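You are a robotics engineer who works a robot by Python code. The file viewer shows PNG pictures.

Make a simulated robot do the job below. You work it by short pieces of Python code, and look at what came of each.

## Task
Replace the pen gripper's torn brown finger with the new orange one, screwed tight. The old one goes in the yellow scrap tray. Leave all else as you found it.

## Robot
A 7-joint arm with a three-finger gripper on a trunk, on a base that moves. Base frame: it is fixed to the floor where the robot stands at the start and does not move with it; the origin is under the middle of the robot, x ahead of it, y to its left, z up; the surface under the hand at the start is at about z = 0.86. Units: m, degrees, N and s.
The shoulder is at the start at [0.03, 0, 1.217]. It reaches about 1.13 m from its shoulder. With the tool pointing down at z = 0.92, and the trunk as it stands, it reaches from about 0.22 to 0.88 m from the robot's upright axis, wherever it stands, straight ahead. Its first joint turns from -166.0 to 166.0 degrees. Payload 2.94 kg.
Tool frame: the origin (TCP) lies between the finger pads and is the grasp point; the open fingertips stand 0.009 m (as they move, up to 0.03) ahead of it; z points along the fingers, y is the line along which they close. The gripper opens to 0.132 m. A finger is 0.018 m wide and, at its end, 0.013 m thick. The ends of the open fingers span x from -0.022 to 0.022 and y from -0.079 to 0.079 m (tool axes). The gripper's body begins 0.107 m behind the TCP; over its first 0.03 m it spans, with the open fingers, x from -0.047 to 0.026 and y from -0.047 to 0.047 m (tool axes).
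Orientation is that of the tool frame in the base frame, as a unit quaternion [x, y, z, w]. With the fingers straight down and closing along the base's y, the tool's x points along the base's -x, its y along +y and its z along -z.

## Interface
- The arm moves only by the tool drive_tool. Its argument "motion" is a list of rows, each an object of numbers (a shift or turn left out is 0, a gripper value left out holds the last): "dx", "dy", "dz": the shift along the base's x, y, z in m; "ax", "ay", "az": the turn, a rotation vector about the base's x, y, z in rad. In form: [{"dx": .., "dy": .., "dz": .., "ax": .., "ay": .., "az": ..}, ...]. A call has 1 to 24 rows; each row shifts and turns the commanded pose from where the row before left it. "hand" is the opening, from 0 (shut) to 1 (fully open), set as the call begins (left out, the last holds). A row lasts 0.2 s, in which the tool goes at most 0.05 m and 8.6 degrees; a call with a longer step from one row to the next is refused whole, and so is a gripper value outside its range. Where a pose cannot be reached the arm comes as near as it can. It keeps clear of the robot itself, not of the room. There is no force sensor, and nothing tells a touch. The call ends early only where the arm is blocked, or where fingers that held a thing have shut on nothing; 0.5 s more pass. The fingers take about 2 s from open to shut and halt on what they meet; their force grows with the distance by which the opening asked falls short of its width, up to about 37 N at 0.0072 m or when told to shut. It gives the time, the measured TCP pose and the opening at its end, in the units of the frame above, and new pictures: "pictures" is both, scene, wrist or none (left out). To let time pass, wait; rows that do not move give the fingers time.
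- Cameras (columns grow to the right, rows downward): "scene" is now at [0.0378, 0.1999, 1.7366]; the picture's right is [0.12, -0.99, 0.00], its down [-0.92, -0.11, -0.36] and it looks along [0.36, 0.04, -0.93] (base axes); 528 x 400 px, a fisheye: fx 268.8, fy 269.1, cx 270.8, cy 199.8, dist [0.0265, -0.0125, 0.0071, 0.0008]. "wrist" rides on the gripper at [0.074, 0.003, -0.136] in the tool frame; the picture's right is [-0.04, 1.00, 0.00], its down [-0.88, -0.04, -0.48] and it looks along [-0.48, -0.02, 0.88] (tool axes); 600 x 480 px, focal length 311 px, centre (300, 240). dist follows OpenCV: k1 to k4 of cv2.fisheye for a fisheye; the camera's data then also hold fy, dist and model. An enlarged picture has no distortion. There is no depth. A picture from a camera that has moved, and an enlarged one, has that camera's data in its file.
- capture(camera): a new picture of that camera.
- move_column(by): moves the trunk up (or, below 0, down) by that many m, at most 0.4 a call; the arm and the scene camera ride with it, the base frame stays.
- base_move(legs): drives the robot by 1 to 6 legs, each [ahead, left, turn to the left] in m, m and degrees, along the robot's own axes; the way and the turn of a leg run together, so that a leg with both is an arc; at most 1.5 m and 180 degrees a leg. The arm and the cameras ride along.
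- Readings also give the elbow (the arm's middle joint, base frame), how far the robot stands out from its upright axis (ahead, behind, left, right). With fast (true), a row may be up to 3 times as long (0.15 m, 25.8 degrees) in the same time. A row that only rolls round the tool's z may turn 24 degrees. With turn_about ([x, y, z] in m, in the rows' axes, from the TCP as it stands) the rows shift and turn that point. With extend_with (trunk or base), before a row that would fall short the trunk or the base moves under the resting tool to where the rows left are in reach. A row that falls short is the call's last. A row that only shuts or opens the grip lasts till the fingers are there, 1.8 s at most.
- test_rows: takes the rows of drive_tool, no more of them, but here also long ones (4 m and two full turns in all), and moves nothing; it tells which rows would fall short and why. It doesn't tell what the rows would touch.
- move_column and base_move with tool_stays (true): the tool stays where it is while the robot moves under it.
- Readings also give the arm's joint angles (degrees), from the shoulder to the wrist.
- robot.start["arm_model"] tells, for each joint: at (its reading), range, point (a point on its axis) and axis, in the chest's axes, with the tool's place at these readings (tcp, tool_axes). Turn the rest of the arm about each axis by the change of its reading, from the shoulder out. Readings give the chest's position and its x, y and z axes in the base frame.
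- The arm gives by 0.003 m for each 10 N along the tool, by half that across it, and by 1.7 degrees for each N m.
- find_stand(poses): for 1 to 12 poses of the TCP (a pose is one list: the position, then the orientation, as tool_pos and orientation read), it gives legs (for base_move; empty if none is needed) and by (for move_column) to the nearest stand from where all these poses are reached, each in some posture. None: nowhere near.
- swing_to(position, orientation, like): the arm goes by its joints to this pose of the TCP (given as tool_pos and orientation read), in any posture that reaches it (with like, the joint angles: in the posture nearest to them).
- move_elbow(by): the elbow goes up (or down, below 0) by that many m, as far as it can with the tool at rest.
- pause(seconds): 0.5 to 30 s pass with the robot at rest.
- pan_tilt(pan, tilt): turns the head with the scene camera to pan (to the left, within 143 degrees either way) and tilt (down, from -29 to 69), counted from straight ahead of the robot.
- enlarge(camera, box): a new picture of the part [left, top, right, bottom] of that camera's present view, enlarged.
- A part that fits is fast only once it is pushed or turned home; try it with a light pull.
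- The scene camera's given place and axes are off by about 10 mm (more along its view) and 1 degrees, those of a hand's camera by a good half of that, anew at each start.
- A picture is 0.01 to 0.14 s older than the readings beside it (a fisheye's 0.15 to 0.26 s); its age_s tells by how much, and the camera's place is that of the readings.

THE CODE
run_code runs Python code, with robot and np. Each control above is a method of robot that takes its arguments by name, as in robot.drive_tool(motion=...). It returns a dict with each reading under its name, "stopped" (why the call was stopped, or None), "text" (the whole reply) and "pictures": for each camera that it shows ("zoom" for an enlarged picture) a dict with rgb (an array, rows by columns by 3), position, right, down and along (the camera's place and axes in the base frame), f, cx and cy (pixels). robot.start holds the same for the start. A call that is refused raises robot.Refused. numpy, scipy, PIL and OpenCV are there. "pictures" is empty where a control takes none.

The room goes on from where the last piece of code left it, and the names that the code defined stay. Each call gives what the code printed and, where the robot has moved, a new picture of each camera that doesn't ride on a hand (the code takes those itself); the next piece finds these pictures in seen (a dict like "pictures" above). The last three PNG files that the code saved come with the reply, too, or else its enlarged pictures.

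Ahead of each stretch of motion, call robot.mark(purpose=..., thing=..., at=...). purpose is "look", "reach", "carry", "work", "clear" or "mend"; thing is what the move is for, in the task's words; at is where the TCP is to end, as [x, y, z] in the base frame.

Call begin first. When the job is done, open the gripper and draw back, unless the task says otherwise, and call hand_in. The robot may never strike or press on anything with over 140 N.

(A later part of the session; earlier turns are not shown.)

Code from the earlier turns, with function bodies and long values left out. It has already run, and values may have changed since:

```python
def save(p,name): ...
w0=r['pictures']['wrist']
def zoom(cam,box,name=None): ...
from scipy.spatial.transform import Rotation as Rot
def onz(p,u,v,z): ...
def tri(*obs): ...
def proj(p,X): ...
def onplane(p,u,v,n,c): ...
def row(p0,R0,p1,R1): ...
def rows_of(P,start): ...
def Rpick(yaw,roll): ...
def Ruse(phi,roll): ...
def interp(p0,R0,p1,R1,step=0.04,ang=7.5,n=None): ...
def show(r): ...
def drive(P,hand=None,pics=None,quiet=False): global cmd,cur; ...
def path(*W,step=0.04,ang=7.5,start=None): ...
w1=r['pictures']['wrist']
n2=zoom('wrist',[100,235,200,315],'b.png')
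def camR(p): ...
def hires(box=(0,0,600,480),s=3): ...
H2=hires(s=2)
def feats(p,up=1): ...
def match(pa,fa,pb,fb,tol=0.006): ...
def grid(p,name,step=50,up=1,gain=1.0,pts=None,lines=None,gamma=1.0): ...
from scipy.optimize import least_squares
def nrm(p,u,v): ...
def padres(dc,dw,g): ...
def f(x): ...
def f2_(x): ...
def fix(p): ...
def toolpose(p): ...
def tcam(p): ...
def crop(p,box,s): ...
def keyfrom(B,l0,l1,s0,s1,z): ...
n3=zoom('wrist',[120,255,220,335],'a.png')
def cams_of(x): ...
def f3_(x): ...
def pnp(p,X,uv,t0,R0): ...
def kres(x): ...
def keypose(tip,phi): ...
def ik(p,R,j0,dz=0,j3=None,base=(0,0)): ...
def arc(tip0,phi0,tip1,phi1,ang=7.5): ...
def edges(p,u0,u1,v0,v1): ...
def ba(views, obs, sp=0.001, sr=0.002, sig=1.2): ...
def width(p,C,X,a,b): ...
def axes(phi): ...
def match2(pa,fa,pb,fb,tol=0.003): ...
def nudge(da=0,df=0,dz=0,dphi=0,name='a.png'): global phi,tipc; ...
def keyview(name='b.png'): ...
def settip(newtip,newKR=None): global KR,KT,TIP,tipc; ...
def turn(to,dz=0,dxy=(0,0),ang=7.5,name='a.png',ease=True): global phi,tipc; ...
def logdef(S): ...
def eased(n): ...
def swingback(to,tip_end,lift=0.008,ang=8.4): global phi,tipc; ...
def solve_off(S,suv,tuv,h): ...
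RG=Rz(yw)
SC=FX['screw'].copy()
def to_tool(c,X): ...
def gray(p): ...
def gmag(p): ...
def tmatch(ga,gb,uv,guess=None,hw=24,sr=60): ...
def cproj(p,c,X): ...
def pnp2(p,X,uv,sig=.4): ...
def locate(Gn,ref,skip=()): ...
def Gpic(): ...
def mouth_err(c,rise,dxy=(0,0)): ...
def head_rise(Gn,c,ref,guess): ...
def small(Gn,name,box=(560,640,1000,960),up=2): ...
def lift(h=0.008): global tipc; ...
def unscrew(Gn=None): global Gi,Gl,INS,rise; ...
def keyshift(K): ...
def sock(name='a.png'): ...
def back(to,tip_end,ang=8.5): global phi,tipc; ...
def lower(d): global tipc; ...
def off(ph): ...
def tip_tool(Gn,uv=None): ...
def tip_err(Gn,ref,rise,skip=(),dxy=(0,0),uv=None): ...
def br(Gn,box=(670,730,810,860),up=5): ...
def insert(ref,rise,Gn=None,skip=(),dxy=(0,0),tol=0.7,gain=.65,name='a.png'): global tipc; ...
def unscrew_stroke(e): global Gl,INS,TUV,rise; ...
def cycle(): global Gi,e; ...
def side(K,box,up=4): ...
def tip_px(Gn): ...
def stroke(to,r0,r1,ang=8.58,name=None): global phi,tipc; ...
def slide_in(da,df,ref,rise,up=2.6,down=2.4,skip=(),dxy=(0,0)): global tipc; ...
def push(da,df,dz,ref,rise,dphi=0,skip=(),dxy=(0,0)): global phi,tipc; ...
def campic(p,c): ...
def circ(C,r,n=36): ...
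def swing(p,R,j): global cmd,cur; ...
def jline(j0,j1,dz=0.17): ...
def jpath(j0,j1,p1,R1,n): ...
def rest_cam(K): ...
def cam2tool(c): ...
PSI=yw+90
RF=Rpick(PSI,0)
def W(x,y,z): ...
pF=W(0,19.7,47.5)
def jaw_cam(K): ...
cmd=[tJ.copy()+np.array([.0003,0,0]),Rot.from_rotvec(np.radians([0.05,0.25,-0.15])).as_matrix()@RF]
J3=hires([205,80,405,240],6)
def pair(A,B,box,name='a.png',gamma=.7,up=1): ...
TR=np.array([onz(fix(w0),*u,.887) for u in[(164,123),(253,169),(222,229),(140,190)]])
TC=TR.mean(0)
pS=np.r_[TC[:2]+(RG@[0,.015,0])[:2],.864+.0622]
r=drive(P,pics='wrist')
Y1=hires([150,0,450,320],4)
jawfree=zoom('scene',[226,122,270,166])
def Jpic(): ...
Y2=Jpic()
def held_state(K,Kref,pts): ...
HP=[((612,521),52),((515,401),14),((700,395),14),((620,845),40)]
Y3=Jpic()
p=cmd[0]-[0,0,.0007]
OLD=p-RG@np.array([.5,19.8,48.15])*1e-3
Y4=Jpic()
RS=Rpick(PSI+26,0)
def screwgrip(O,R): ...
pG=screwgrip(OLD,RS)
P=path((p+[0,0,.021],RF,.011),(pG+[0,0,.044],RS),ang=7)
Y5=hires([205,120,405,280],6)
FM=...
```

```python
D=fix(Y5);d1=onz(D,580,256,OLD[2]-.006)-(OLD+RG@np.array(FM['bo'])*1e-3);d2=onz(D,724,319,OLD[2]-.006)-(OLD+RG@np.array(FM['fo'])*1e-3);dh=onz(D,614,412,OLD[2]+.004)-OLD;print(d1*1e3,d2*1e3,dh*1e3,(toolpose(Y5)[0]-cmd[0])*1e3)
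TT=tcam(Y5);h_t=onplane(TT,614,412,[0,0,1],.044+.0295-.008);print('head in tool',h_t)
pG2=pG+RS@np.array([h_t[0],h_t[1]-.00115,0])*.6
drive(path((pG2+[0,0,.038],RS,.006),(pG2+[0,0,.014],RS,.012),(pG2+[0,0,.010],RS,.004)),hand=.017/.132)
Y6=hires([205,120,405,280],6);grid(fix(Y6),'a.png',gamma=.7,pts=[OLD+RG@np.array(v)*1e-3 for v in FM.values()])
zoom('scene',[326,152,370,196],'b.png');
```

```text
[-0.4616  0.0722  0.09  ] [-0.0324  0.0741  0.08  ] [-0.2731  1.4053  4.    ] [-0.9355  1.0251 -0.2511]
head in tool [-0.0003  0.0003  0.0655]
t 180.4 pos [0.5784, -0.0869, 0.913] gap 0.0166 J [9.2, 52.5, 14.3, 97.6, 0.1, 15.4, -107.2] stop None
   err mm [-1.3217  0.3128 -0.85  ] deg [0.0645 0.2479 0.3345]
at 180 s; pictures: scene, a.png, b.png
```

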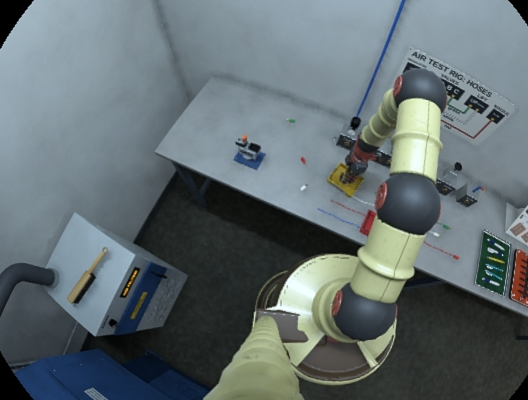

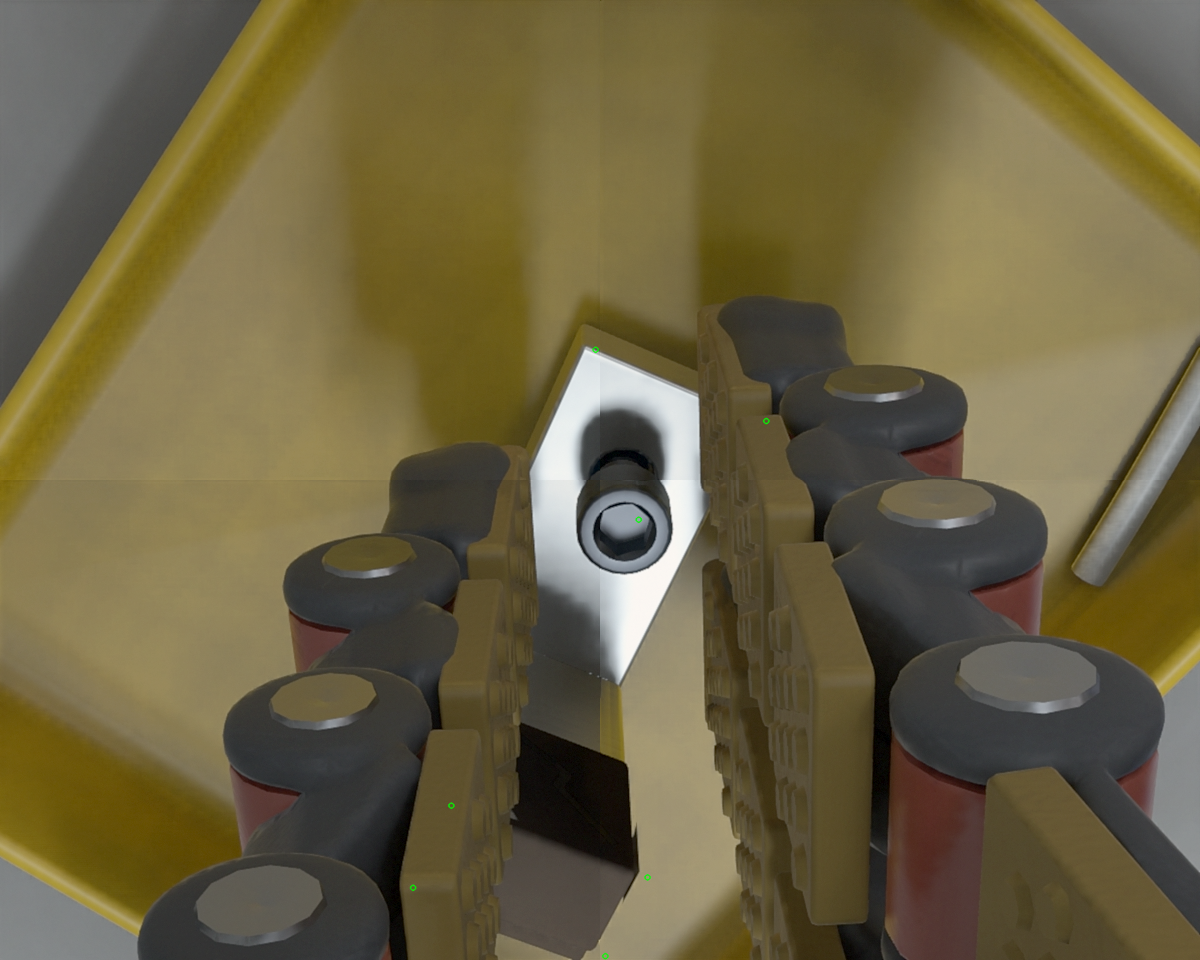

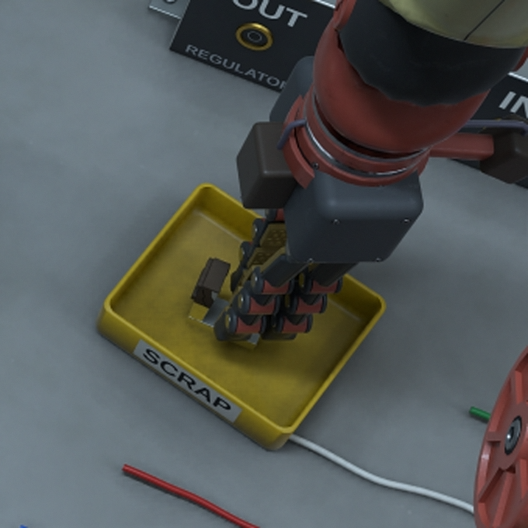

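```python
TT=tcam(Y6);h_t=onplane(TT,625,531,[0,0,1],.010+.0295-.008);print('head in tool',h_t)
pG3=pG2+RS@np.array([h_t[0]+.0003,h_t[1]-.00115,0])*.7
drive(path((pG3+[0,0,.006],RS,.004),(pG3,RS,.003)))
drive([(pG3,RS)],hand=.005/.132)
Y7=hires([205,120,405,280],6);grid(Y7,'a.png',gamma=.6)
```

```text
head in tool [-0.0012  0.0008  0.0315]
t 181.5 pos [0.5776, -0.0862, 0.9028] gap 0.0166 J [9.1, 53.6, 14.6, 96.9, 0.1, 14.9, -107.1] stop None
   err mm [-2.301   0.3574 -1.05  ] deg [0.0645 0.2479 0.3345]
t 182.8 pos [0.5778, -0.0863, 0.9032] gap 0.0067 J [9.1, 53.5, 14.7, 97.0, 0.4, 14.4, -107.5] stop None
   err mm [-2.101   0.2574 -0.65  ] deg [ 0.0863 -0.0754  0.1728]
at 183 s; pictures: scene, a.png
```

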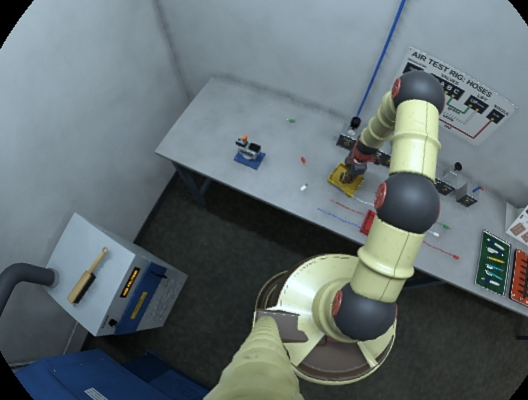

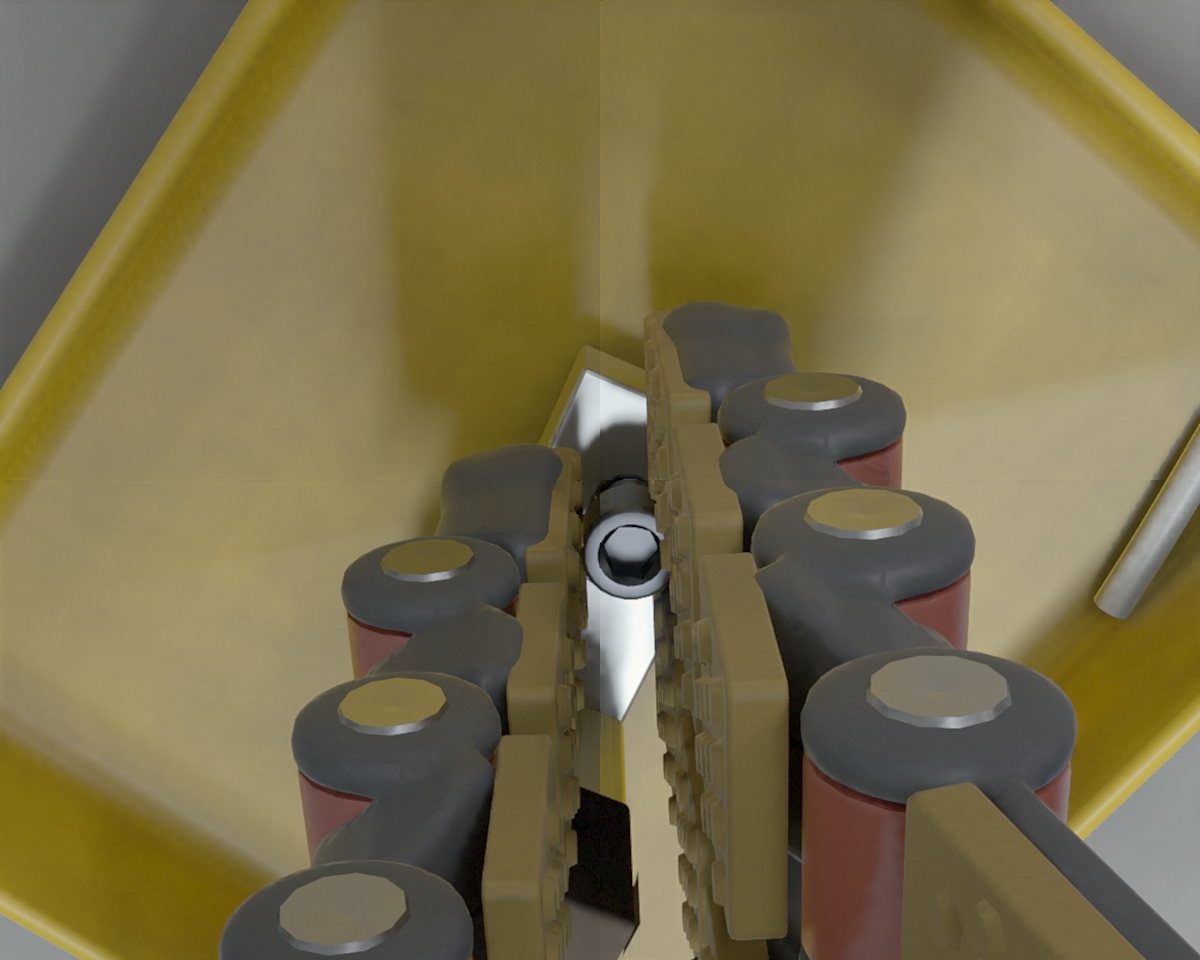

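```python
NEW=np.array([0.4640,-0.4258,0.878])
robot.mark(purpose='carry',thing='screw to the new finger',at=screwgrip(NEW,RS).tolist())
drive(path((pG3+[0,0,.010],RS,.0035),(pG3+[0,0,.03],RS,.01)))
Y8=hires([205,120,405,280],6);grid(Y8,'a.png',gamma=.6)
```

```text
t 184.3 pos [0.5798, -0.0869, 0.9344] gap 0.0067 J [9.1, 50.0, 14.4, 99.0, 0.4, 16.1, -107.4] stop None
   err mm [-0.101  -0.3426  0.55  ] deg [ 0.0971 -0.2371  0.1728]
at 184 s; pictures: scene, a.png
```

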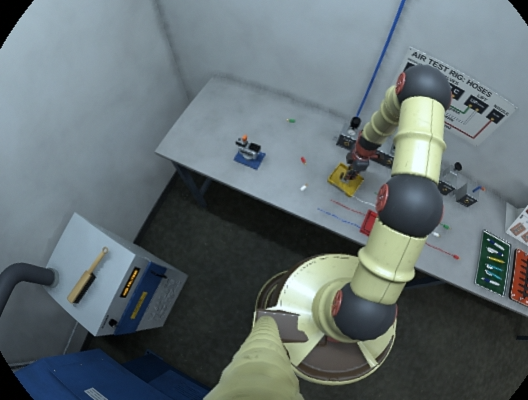

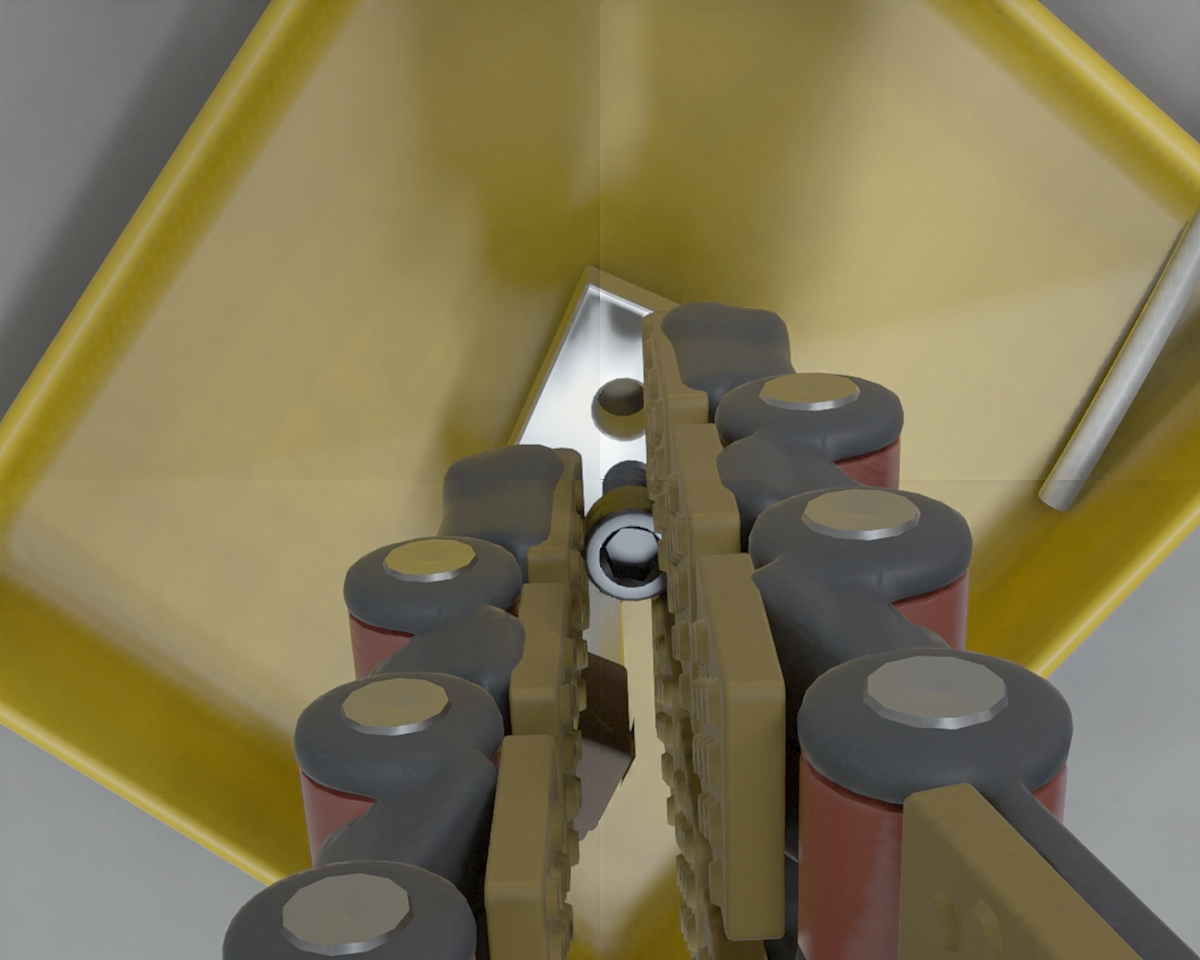

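```python
pN=screwgrip(NEW,RS);p=cmd[0];d=(pN-p)*[1,1,0];d/=np.linalg.norm(d)
P=path((p+[0,0,.014],RS,.014),(p+d*.02+[0,0,.03],RS,.03),(pN-d*.03+[0,0,.068],RS,.042),(pN-d*.004+[0,0,.064],RS,.03),(pN+[0,0,.047],RS,.009))
t=robot.test_rows(motion=rows_of(P+[(pN,RS)],cmd))['text'];print(t,len(P));assert 'every row' in t
r=drive(P+P[-1:],pics='wrist');save(r['pictures']['wrist'],'b.png')
B1=hires([205,120,405,280],6);grid(fix(B1),'a.png',gamma=.7,pts=[NEW+RG@np.array(v)*1e-3 for v in list(FM.values())[:-1]+[(0,0,-6)]])
```

```text
every row is in reach 13
t 188.1 pos [0.4646, -0.4248, 0.949] gap 0.0067 J [44.6, 51.3, 13.8, 90.8, 0.6, 23.7, -143.0] stop None
   err mm [-0.5397  0.8461 -1.5   ] deg [ 0.1725 -0.1508  0.1728]
at 188 s; pictures: scene, b.png, a.png
```

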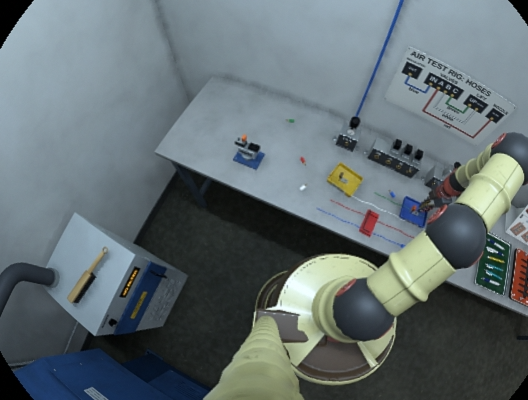

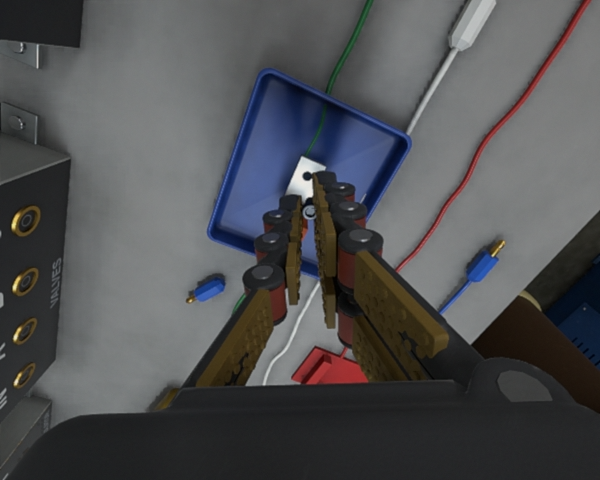

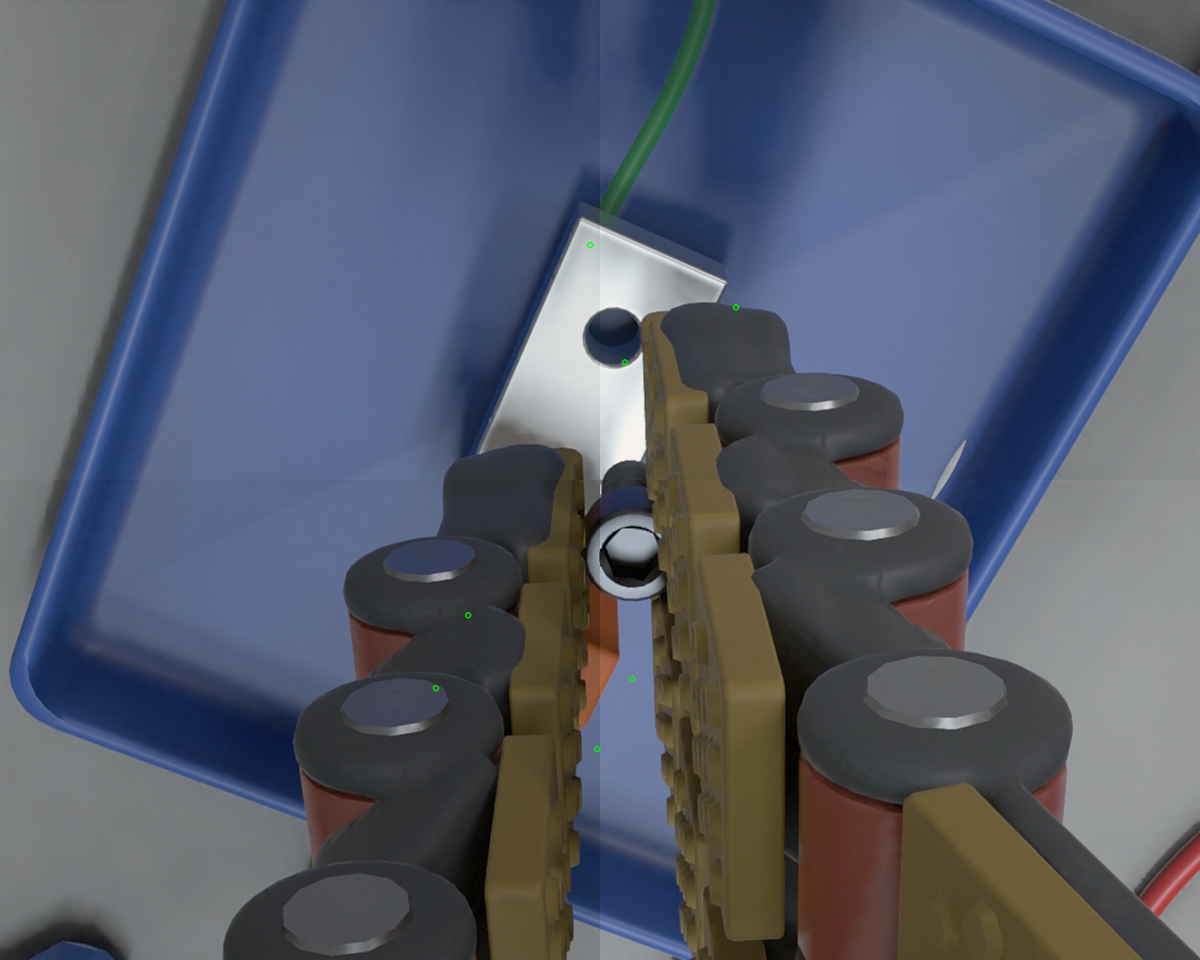

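```python
D=fix(B1)
for a,b,c_ in[((613,338),(281,208),(312,182)),((726,283),(223,168),(262,131))]: print(tri((D,*a),(fix(n2),*b),(fix(n3),*c_)))
TT=tcam(B1)
print('head',onplane(TT,635,555,[0,0,1],.0215),'tip edge',onplane(TT,626,461,[0,0,1],.039),'old hole',onplane(TT,621,409,[0,0,1],.0615))
for z in(.0755,.0785,.0815): print(z,np.linalg.norm(onplane(TT,581,219,[0,0,1],z)-onplane(TT,726,283,[0,0,1],z)),np.linalg.norm(onplane(TT,580,256,[0,0,1],z-.003)-onplane(TT,724,319,[0,0,1],z-.003)),onplane(TT,613,338,[0,0,1],z))
STIP=onplane(TT,626,461,[0,0,1],.039)-[.003,0,0];STIP[2]=.0395
hole=onplane(TT,613,338,[0,0,1],.0782);p=cmd[0]+RS@(hole-STIP);pH=p.copy();print(pH)
drive(path((pH+[0,0,.034],RS,.004),(pH+[0,0,.010],RS,.012),(pH+[0,0,.004],RS,.003)))
B2=zoom('wrist',[280,178,340,226]);grid(B2,'a.png',gamma=.6,up=2);B2h=hires([205,120,405,280],6)
```

```text
(array([ 0.465 , -0.4284,  0.8703]), [0.0008, 0.0004, 0.0004])
(array([ 0.4521, -0.4363,  0.8702]), [0.0007, 0.0004, 0.0003])
head [0.0004 0.0016 0.0215] tip edge [0.0035 0.0012 0.039 ] old hole [0.0014 0.0011 0.0615]
0.0755 0.0187338414818683 0.018519768253482737 [0.0055 0.0006 0.0755]
0.0785 0.018990570399861448 0.018777089847901992 [0.0046 0.0006 0.0785]
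0.0815 0.019247299317854596 0.019034411442321257 [0.0037 0.0006 0.0815]
[ 0.4663 -0.4298  0.9118]
t 189.7 pos [0.4651, -0.4303, 0.916] gap 0.0067 J [44.8, 55.4, 14.4, 87.5, 0.6, 22.5, -143.3] stop None
   err mm [-1.2423 -0.513   0.2   ] deg [ 0.1725 -0.1508  0.1728]
at 190 s; pictures: scene, a.png
```

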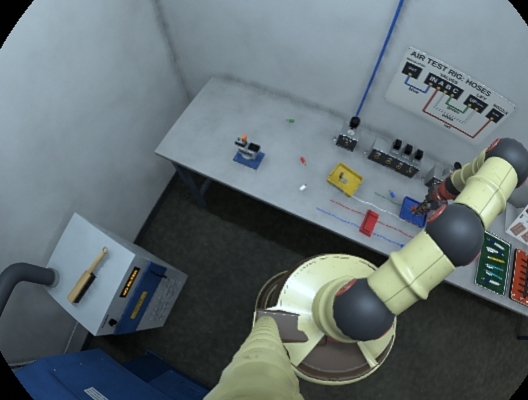

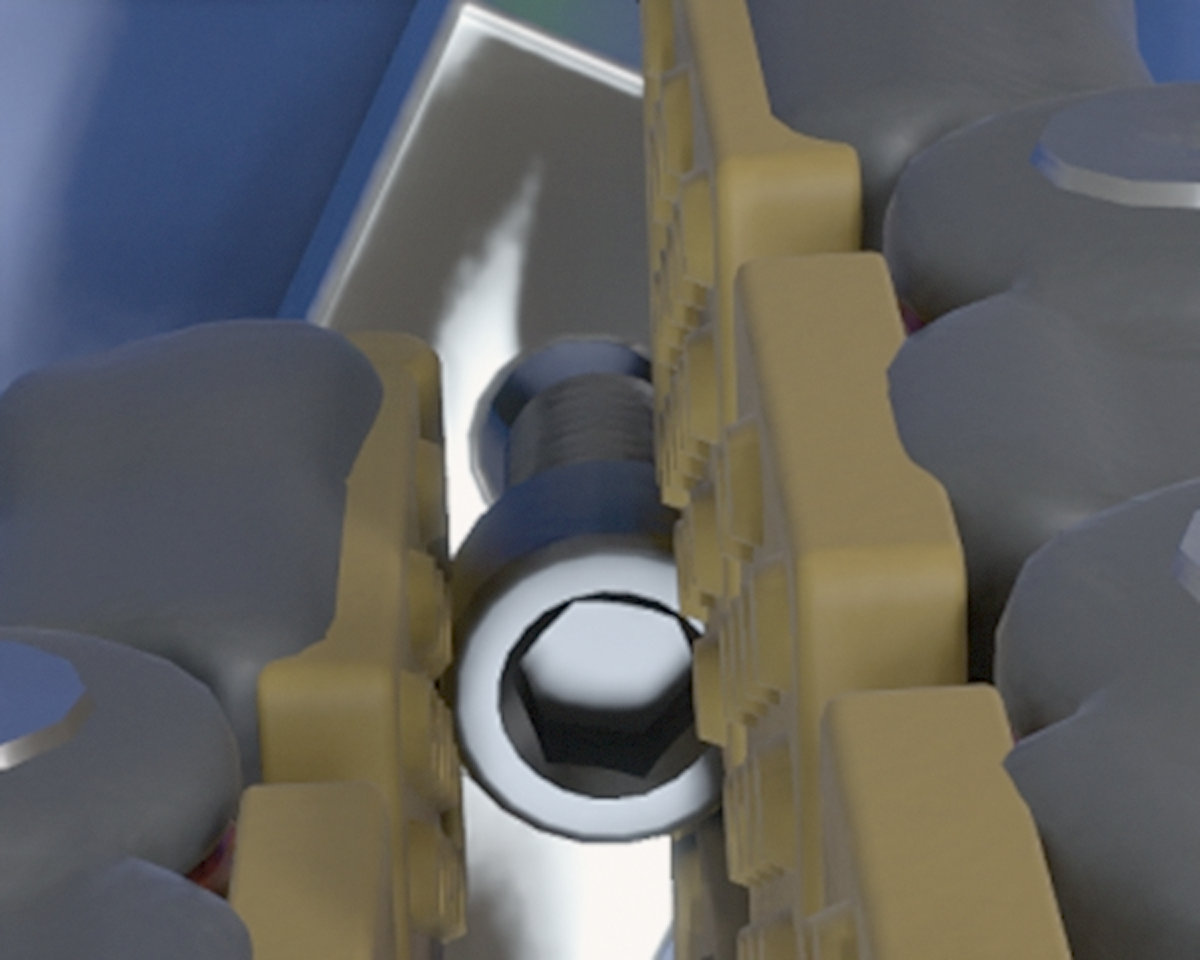

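```python
TT2=tcam(B2)
for z in(.041,.0435,.046): print(z,np.linalg.norm(onplane(TT2,465/2,8/2,[0,0,1],z)-onplane(TT2,585/2,448/2,[0,0,1],z)),onplane(TT2,585/2,448/2,[0,0,1],z)-STIP)
for z in(.0755,.0785): print(z,np.linalg.norm(onplane(TT,581,219,[0,0,1],z)-onplane(TT,613,338,[0,0,1],z)))
print(np.linalg.norm(onplane(TT,590,285,[0,0,1],.0615)-onplane(TT,622,409,[0,0,1],.0615)))
def tmove(x=0,y=0,z=0,hand=None,step=.0016):
    R=cmd[1];p1=cmd[0]+R@np.array([x,y,0])*1e-3;P=([(p1,R)] if x or y else [])+(path((p1+R@np.array([0,0,z])*1e-3,R,step),start=(p1,R)) if z else []);drive(P+P[-1:],hand=hand)
tmove(-.4,-.35,2.5)
B3=zoom('wrist',[280,178,340,226]);grid(B3,'a.png',gamma=.6,up=2)
```

```text
0.041 0.014730729616199768 [-0.0001 -0.0001  0.0015]
0.0435 0.014930426208130954 [-0.0011 -0.0001  0.004 ]
0.046 0.015130122800062132 [-0.002  -0.0001  0.0065]
0.0755 0.014684316709281704
0.0785 0.014885550863199955
0.014789771202191222
t 190.6 pos [0.4662, -0.4288, 0.9135] gap 0.0067 J [44.7, 55.5, 14.5, 87.5, 0.6, 22.2, -143.3] stop None
   err mm [-0.4357  0.5437  0.2   ] deg [ 0.1725 -0.1508  0.1728]
at 191 s; pictures: scene, a.png
```

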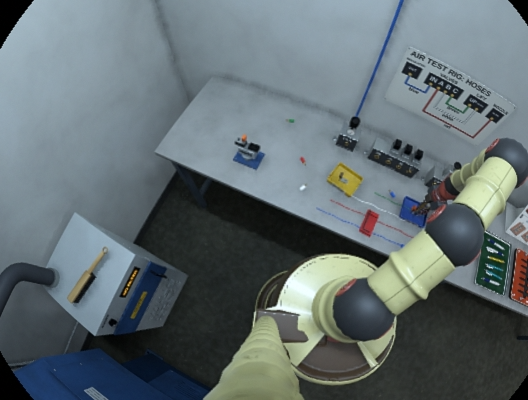

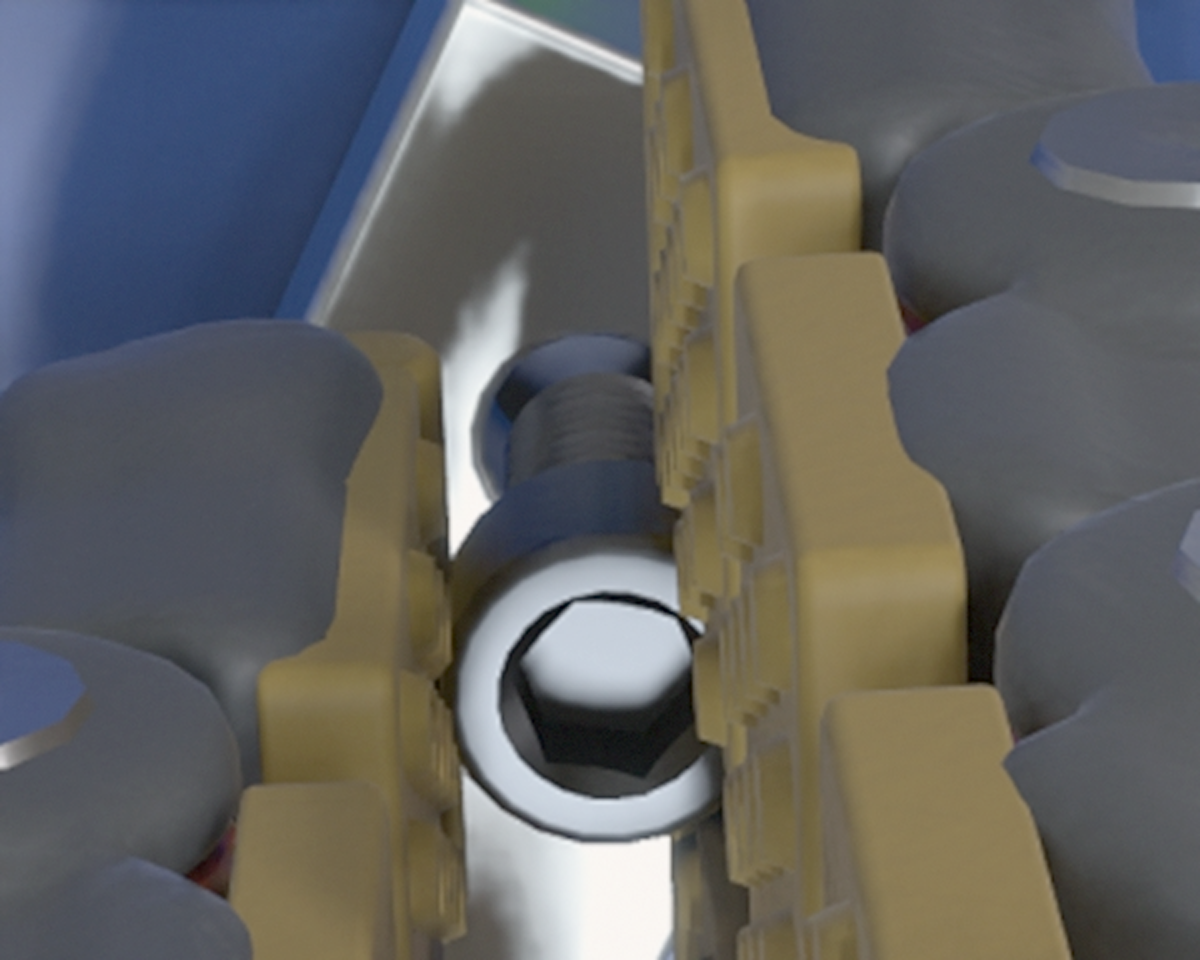

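```python
tmove(.1,-.25,3.0)
B4=zoom('wrist',[280,178,340,226]);pair(B3,B4,(150,0,450,480),gamma=.6,up=2)
```

```text
t 191.6 pos [0.4677, -0.4296, 0.9112] gap 0.0067 J [44.7, 55.9, 14.5, 87.1, 0.6, 22.1, -143.2] stop None
   err mm [ 0.8032 -0.1906  0.9   ] deg [ 0.1725 -0.1508  0.1728]
at 192 s; pictures: scene, a.png
```

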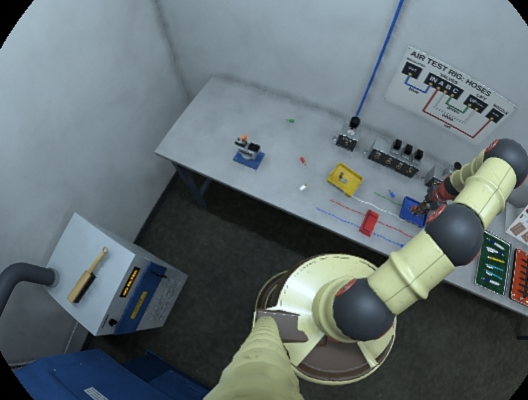

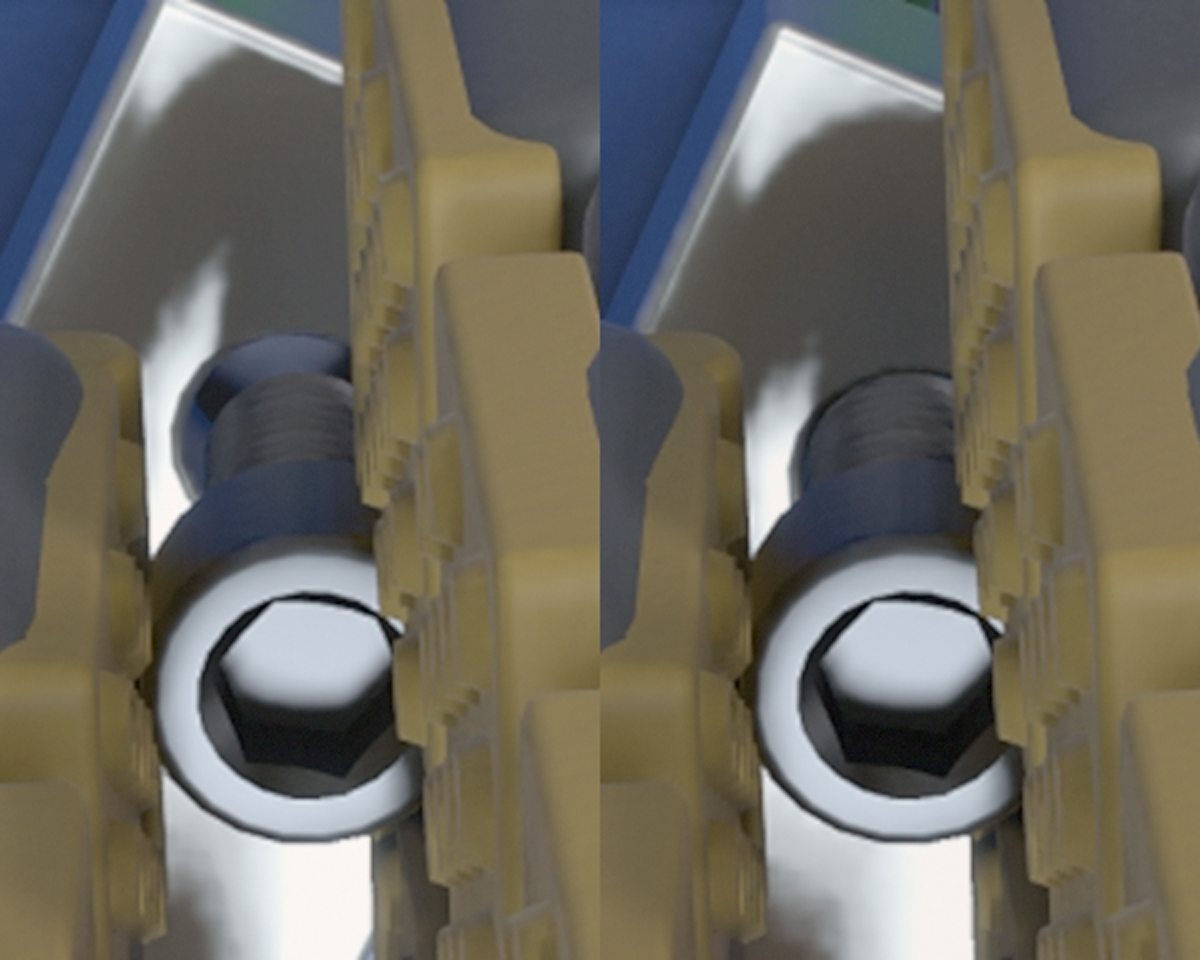

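```python
tmove(0,0,5.5,step=.002)
B5=hires([205,120,405,280],6);pair(Y7,B5,(480,320,780,800),gamma=.6,up=2)
```

```text
t 192.6 pos [0.467, -0.4293, 0.9058] gap 0.0067 J [44.7, 56.5, 14.6, 86.6, 0.6, 21.9, -143.3] stop None
   err mm [0.1032 0.1094 1.    ] deg [ 0.1725 -0.1508  0.1728]
at 193 s; pictures: scene, a.png
```

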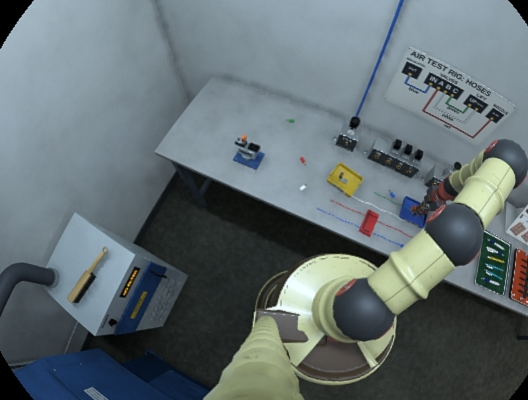

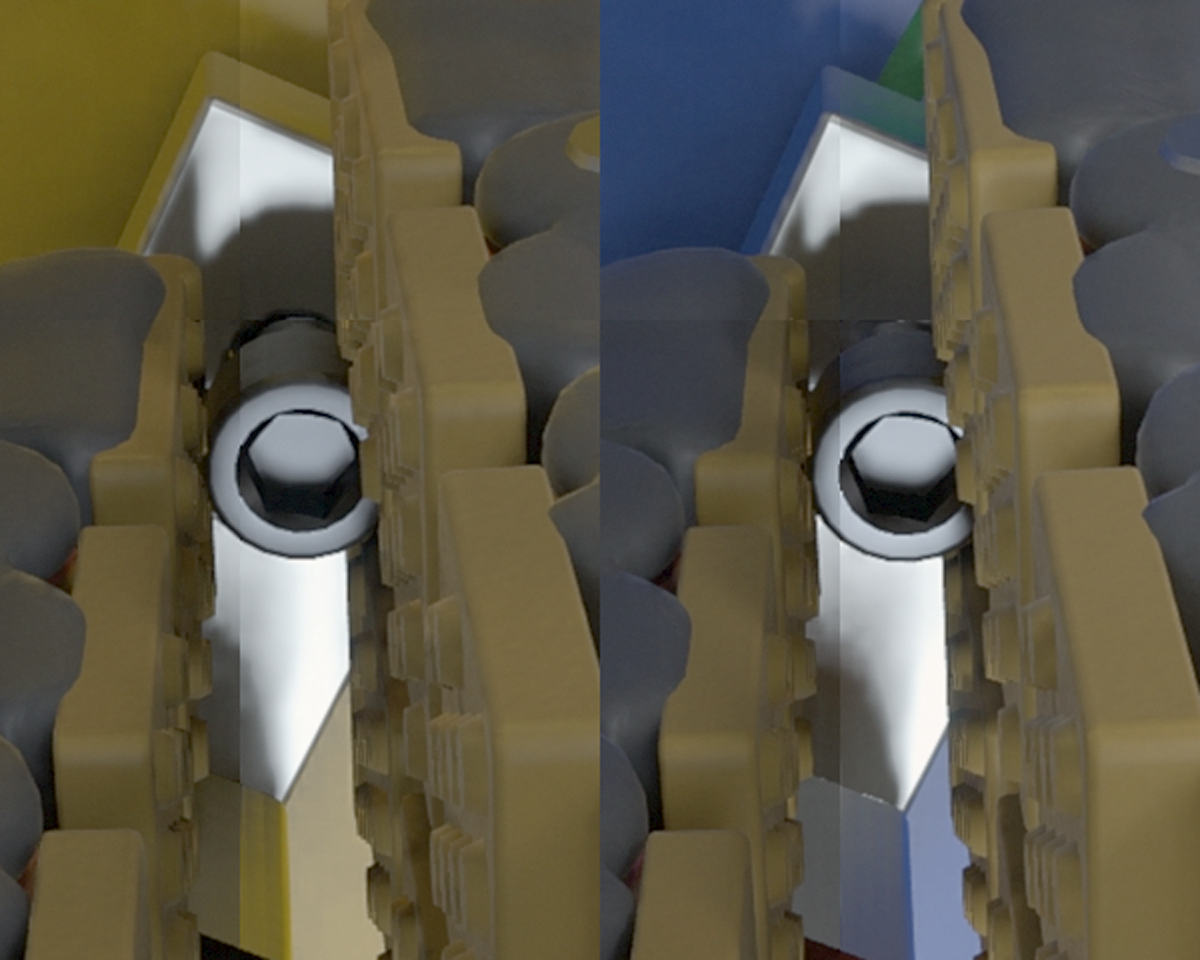

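```python
NEW=cmd[0]+RS@np.array([.0004,.0015,0])-[0,0,.027];print(NEW)
p=cmd[0]-[0,0,.001];drive([(p,RS)],quiet=True)
robot.mark(purpose='clear',thing='screw',at=(p+[0,0,.043]).tolist())
drive([(p,RS)],hand=.017/.132)
drive(path((p+[0,0,.012],RS,.006),(p+[0,0,.043],RS,.016)),quiet=True)
pNF=NEW+RG@np.array([0,19.8,47.8])*1e-3;RN=Rpick(PSI-.3,0)
robot.mark(purpose='reach',thing='new orange finger',at=pNF.tolist())
P=path((pNF+[0,0,.023],RN),ang=7);drive(P+P[-1:],hand=.034/.132)
B6=Jpic();grid(fix(B6),'a.png',gamma=.7,pts=[NEW+RG@np.array(v)*1e-3 for v in FM.values()])
```

```text
[ 0.4655 -0.43    0.8778]
t 193.8 pos [0.4661, -0.4304, 0.9042] gap 0.0168 J [44.8, 56.5, 14.7, 86.7, 0.6, 21.8, -143.3] stop None
   err mm [-0.7968 -0.9906  0.4   ] deg [ 0.1725 -0.1508  0.1728]
t 197.1 pos [0.4723, -0.411, 0.9489] gap 0.0339 J [43.1, 50.5, 15.2, 90.6, 0.4, 23.4, -115.1] stop None
   err mm [0.6166 0.2087 0.3   ] deg [0.253  0.0407 0.2157]
at 197 s; pictures: scene, a.png
```

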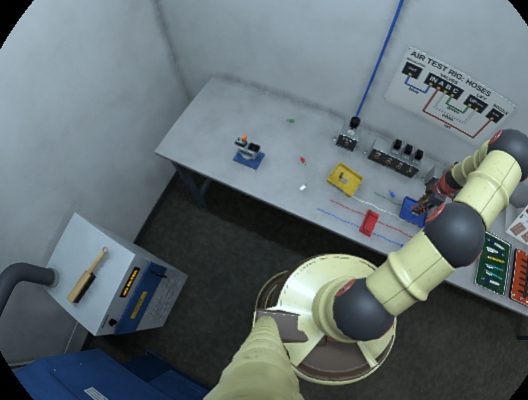

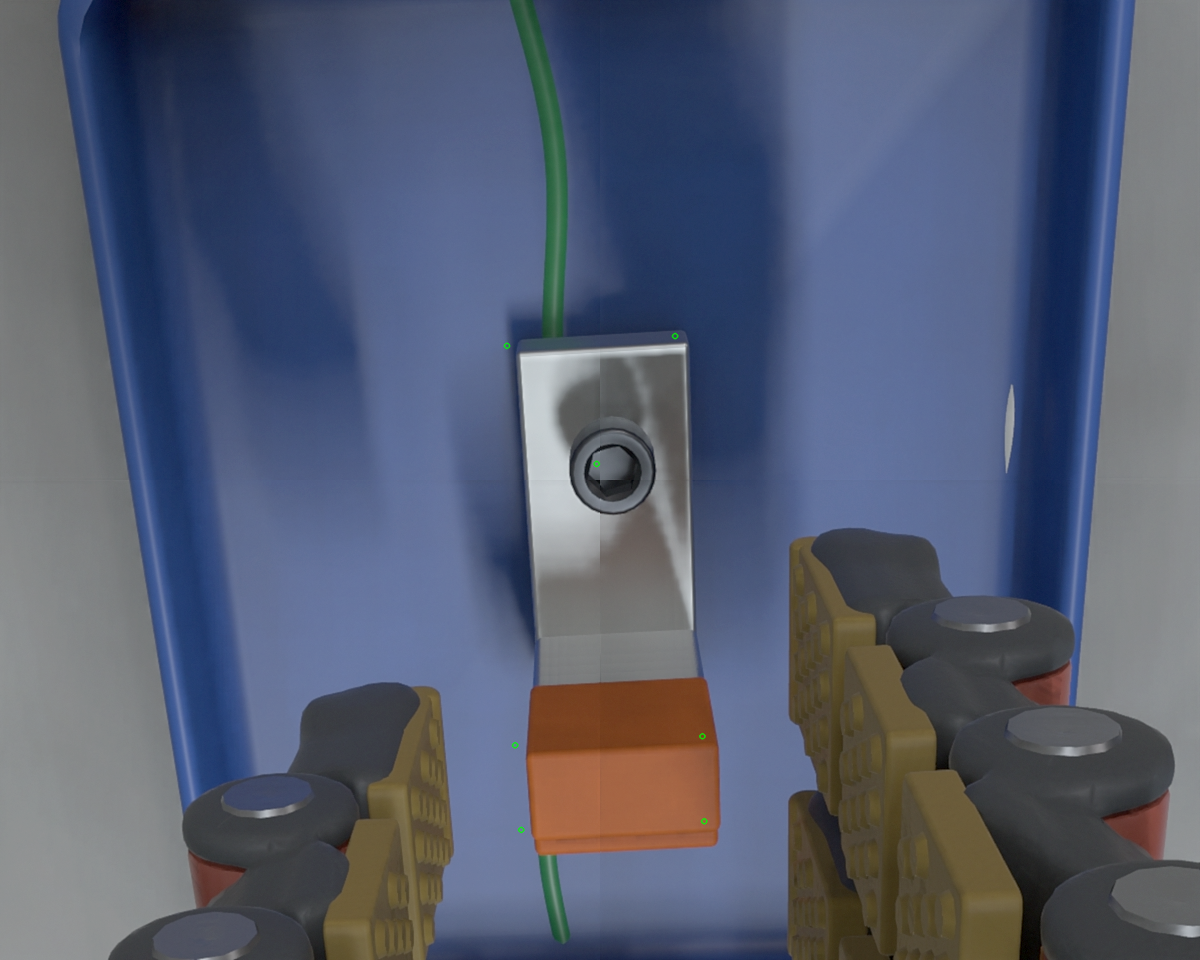

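```python
RFG=RF.T@RG   # finger-model axes in the tool frame
def finger_in_tool(K,obs,full=False):
    TT=tcam(K)
    def g(x):
        R=Rot.from_rotvec(x[3:6]).as_matrix()@RFG
        return np.r_[np.concatenate([proj(TT,x[:3]+R@np.array(FM[k])*1e-3)-u for k,u in obs.items()]),x[3:5]/(.03 if full else .003)]
    s=least_squares(g,[.02,0,.05,0,0,0],x_scale=1e-3);print('   finger origin',s.x[:3]*1e3,'rot',np.degrees(s.x[3:]),'res',abs(s.fun).max().round(1));return s.x
xo=finger_in_tool(J3,{'bo':(515,401),'fo':(700,394),'tbo':(517,843),'tfo':(727,838)})
x=finger_in_tool(B6,{'bo':(521,353),'fo':(686,346),'tbo':(529,753),'tfo':(716,744)})
R1=RN@Rot.from_rotvec([0,0,x[5]]).as_matrix();p=cmd[0]+RN@x[:3]-R1@np.array([.0198,0,.048]);print((p-cmd[0])*1e3)
drive(path((p+[0,0,.018],R1,.005),(p+[0,0,.004],R1,.014),(p,R1,.004)))
drive([(p,R1)],hand=.015/.132);B7=Jpic()
robot.mark(purpose='carry',thing='new orange finger to the jaw',at=pF.tolist())
drive(path((p+[0,0,.008],R1,.004),(p+[0,0,.04],R1,.016)))
B8=Jpic();pair(B7,B8,(380,260,880,960))
```

```text
finger origin [19.2533  0.5304 50.0152] rot [ 0.0131 -0.1838  1.1375] res 1.9
   finger origin [20.1693  0.6353 71.3685] rot [0.0731 0.048  0.1547] res 1.5
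[ -0.6693  -0.1645 -23.3685]
t 198.4 pos [0.4683, -0.4108, 0.9253] gap 0.0339 J [43.2, 52.9, 15.9, 89.1, 0.5, 22.0, -115.2] stop None
   err mm [-2.7141  0.5732  0.0685] deg [0.253  0.0403 0.3705]
t 199.9 pos [0.4715, -0.4122, 0.9268] gap 0.0203 J [43.2, 53.0, 15.8, 88.9, 0.4, 22.3, -115.2] stop None
   err mm [ 0.4859 -0.8268  1.5685] deg [0.253  0.0403 0.3705]
t 201.3 pos [0.4724, -0.4124, 0.9655] gap 0.0203 J [43.2, 50.1, 12.5, 92.8, 0.4, 24.5, -115.2] stop None
   err mm [ 1.3859 -1.0268  0.2685] deg [0.253  0.0403 0.3705]
at 201 s; pictures: scene, a.png
```

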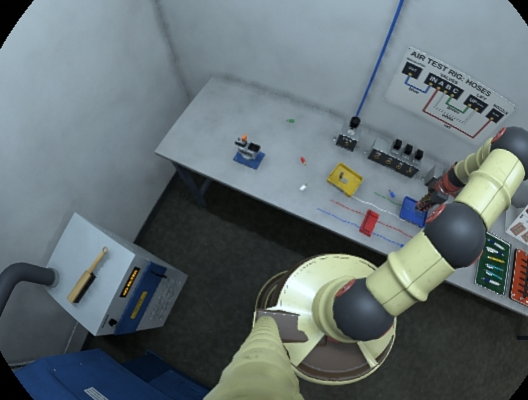

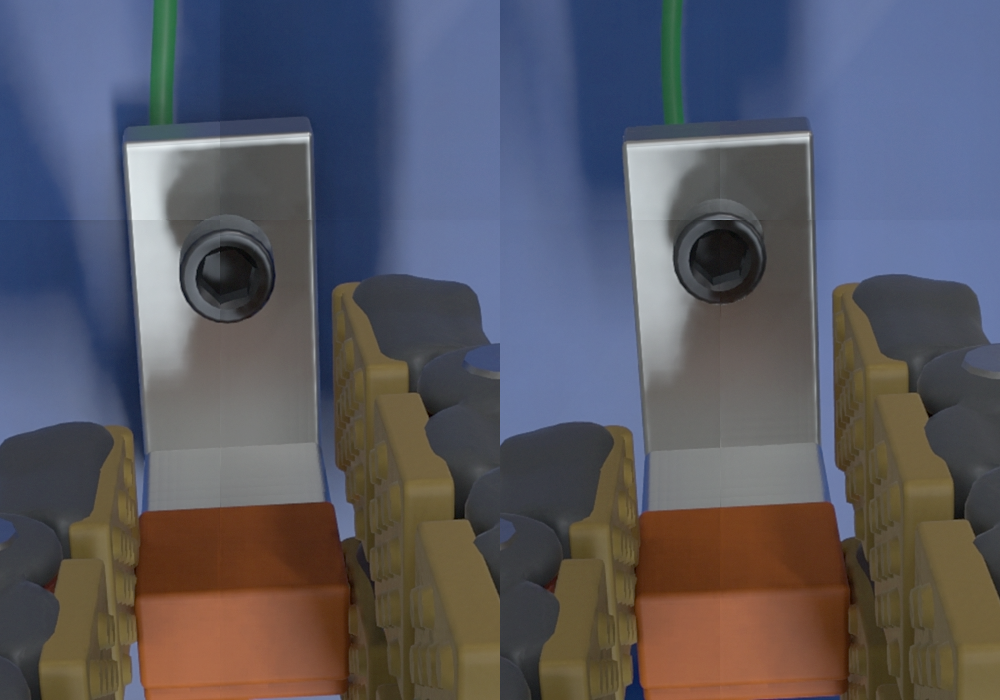

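```python
p=cmd[0]
P=path((p+[.005,.025,.025],RF,.036),(pF+RG@[0,-.10,.035],RF,.045),(pF+RG@[0,-.02,.026],RF,.03),(pF+RG@[0,-.003,.02],RF,.012),(pF+[0,0,.010],RF,.005))
t=robot.test_rows(motion=rows_of(P[:24],cmd))['text'];print(t,len(P));assert 'every row' in t
drive(P)
B9=Jpic();grid(B9,'a.png',gamma=.65);c=jaw_cam(B9);t_,R_=cam2tool(c);print(RG.T@(t_-SC)*1e3,np.degrees(Rot.from_matrix(R_@RF.T).as_rotvec()))
```

```text
every row is in reach 24
t 207.3 pos [0.6407, 0.3343, 1.0411] gap 0.0203 J [-28.6, 50.4, 10.4, 78.8, 0.4, 40.1, -43.4] stop None
   err mm [ 0.368   0.184  -0.8839] deg [ 0.1858  0.1342 -0.0843]
   jaw tracked 6 0.08
[ 1.0287 20.7587 57.4747] [0.1768 0.0587 0.0068]
at 207 s; pictures: scene, a.png
```

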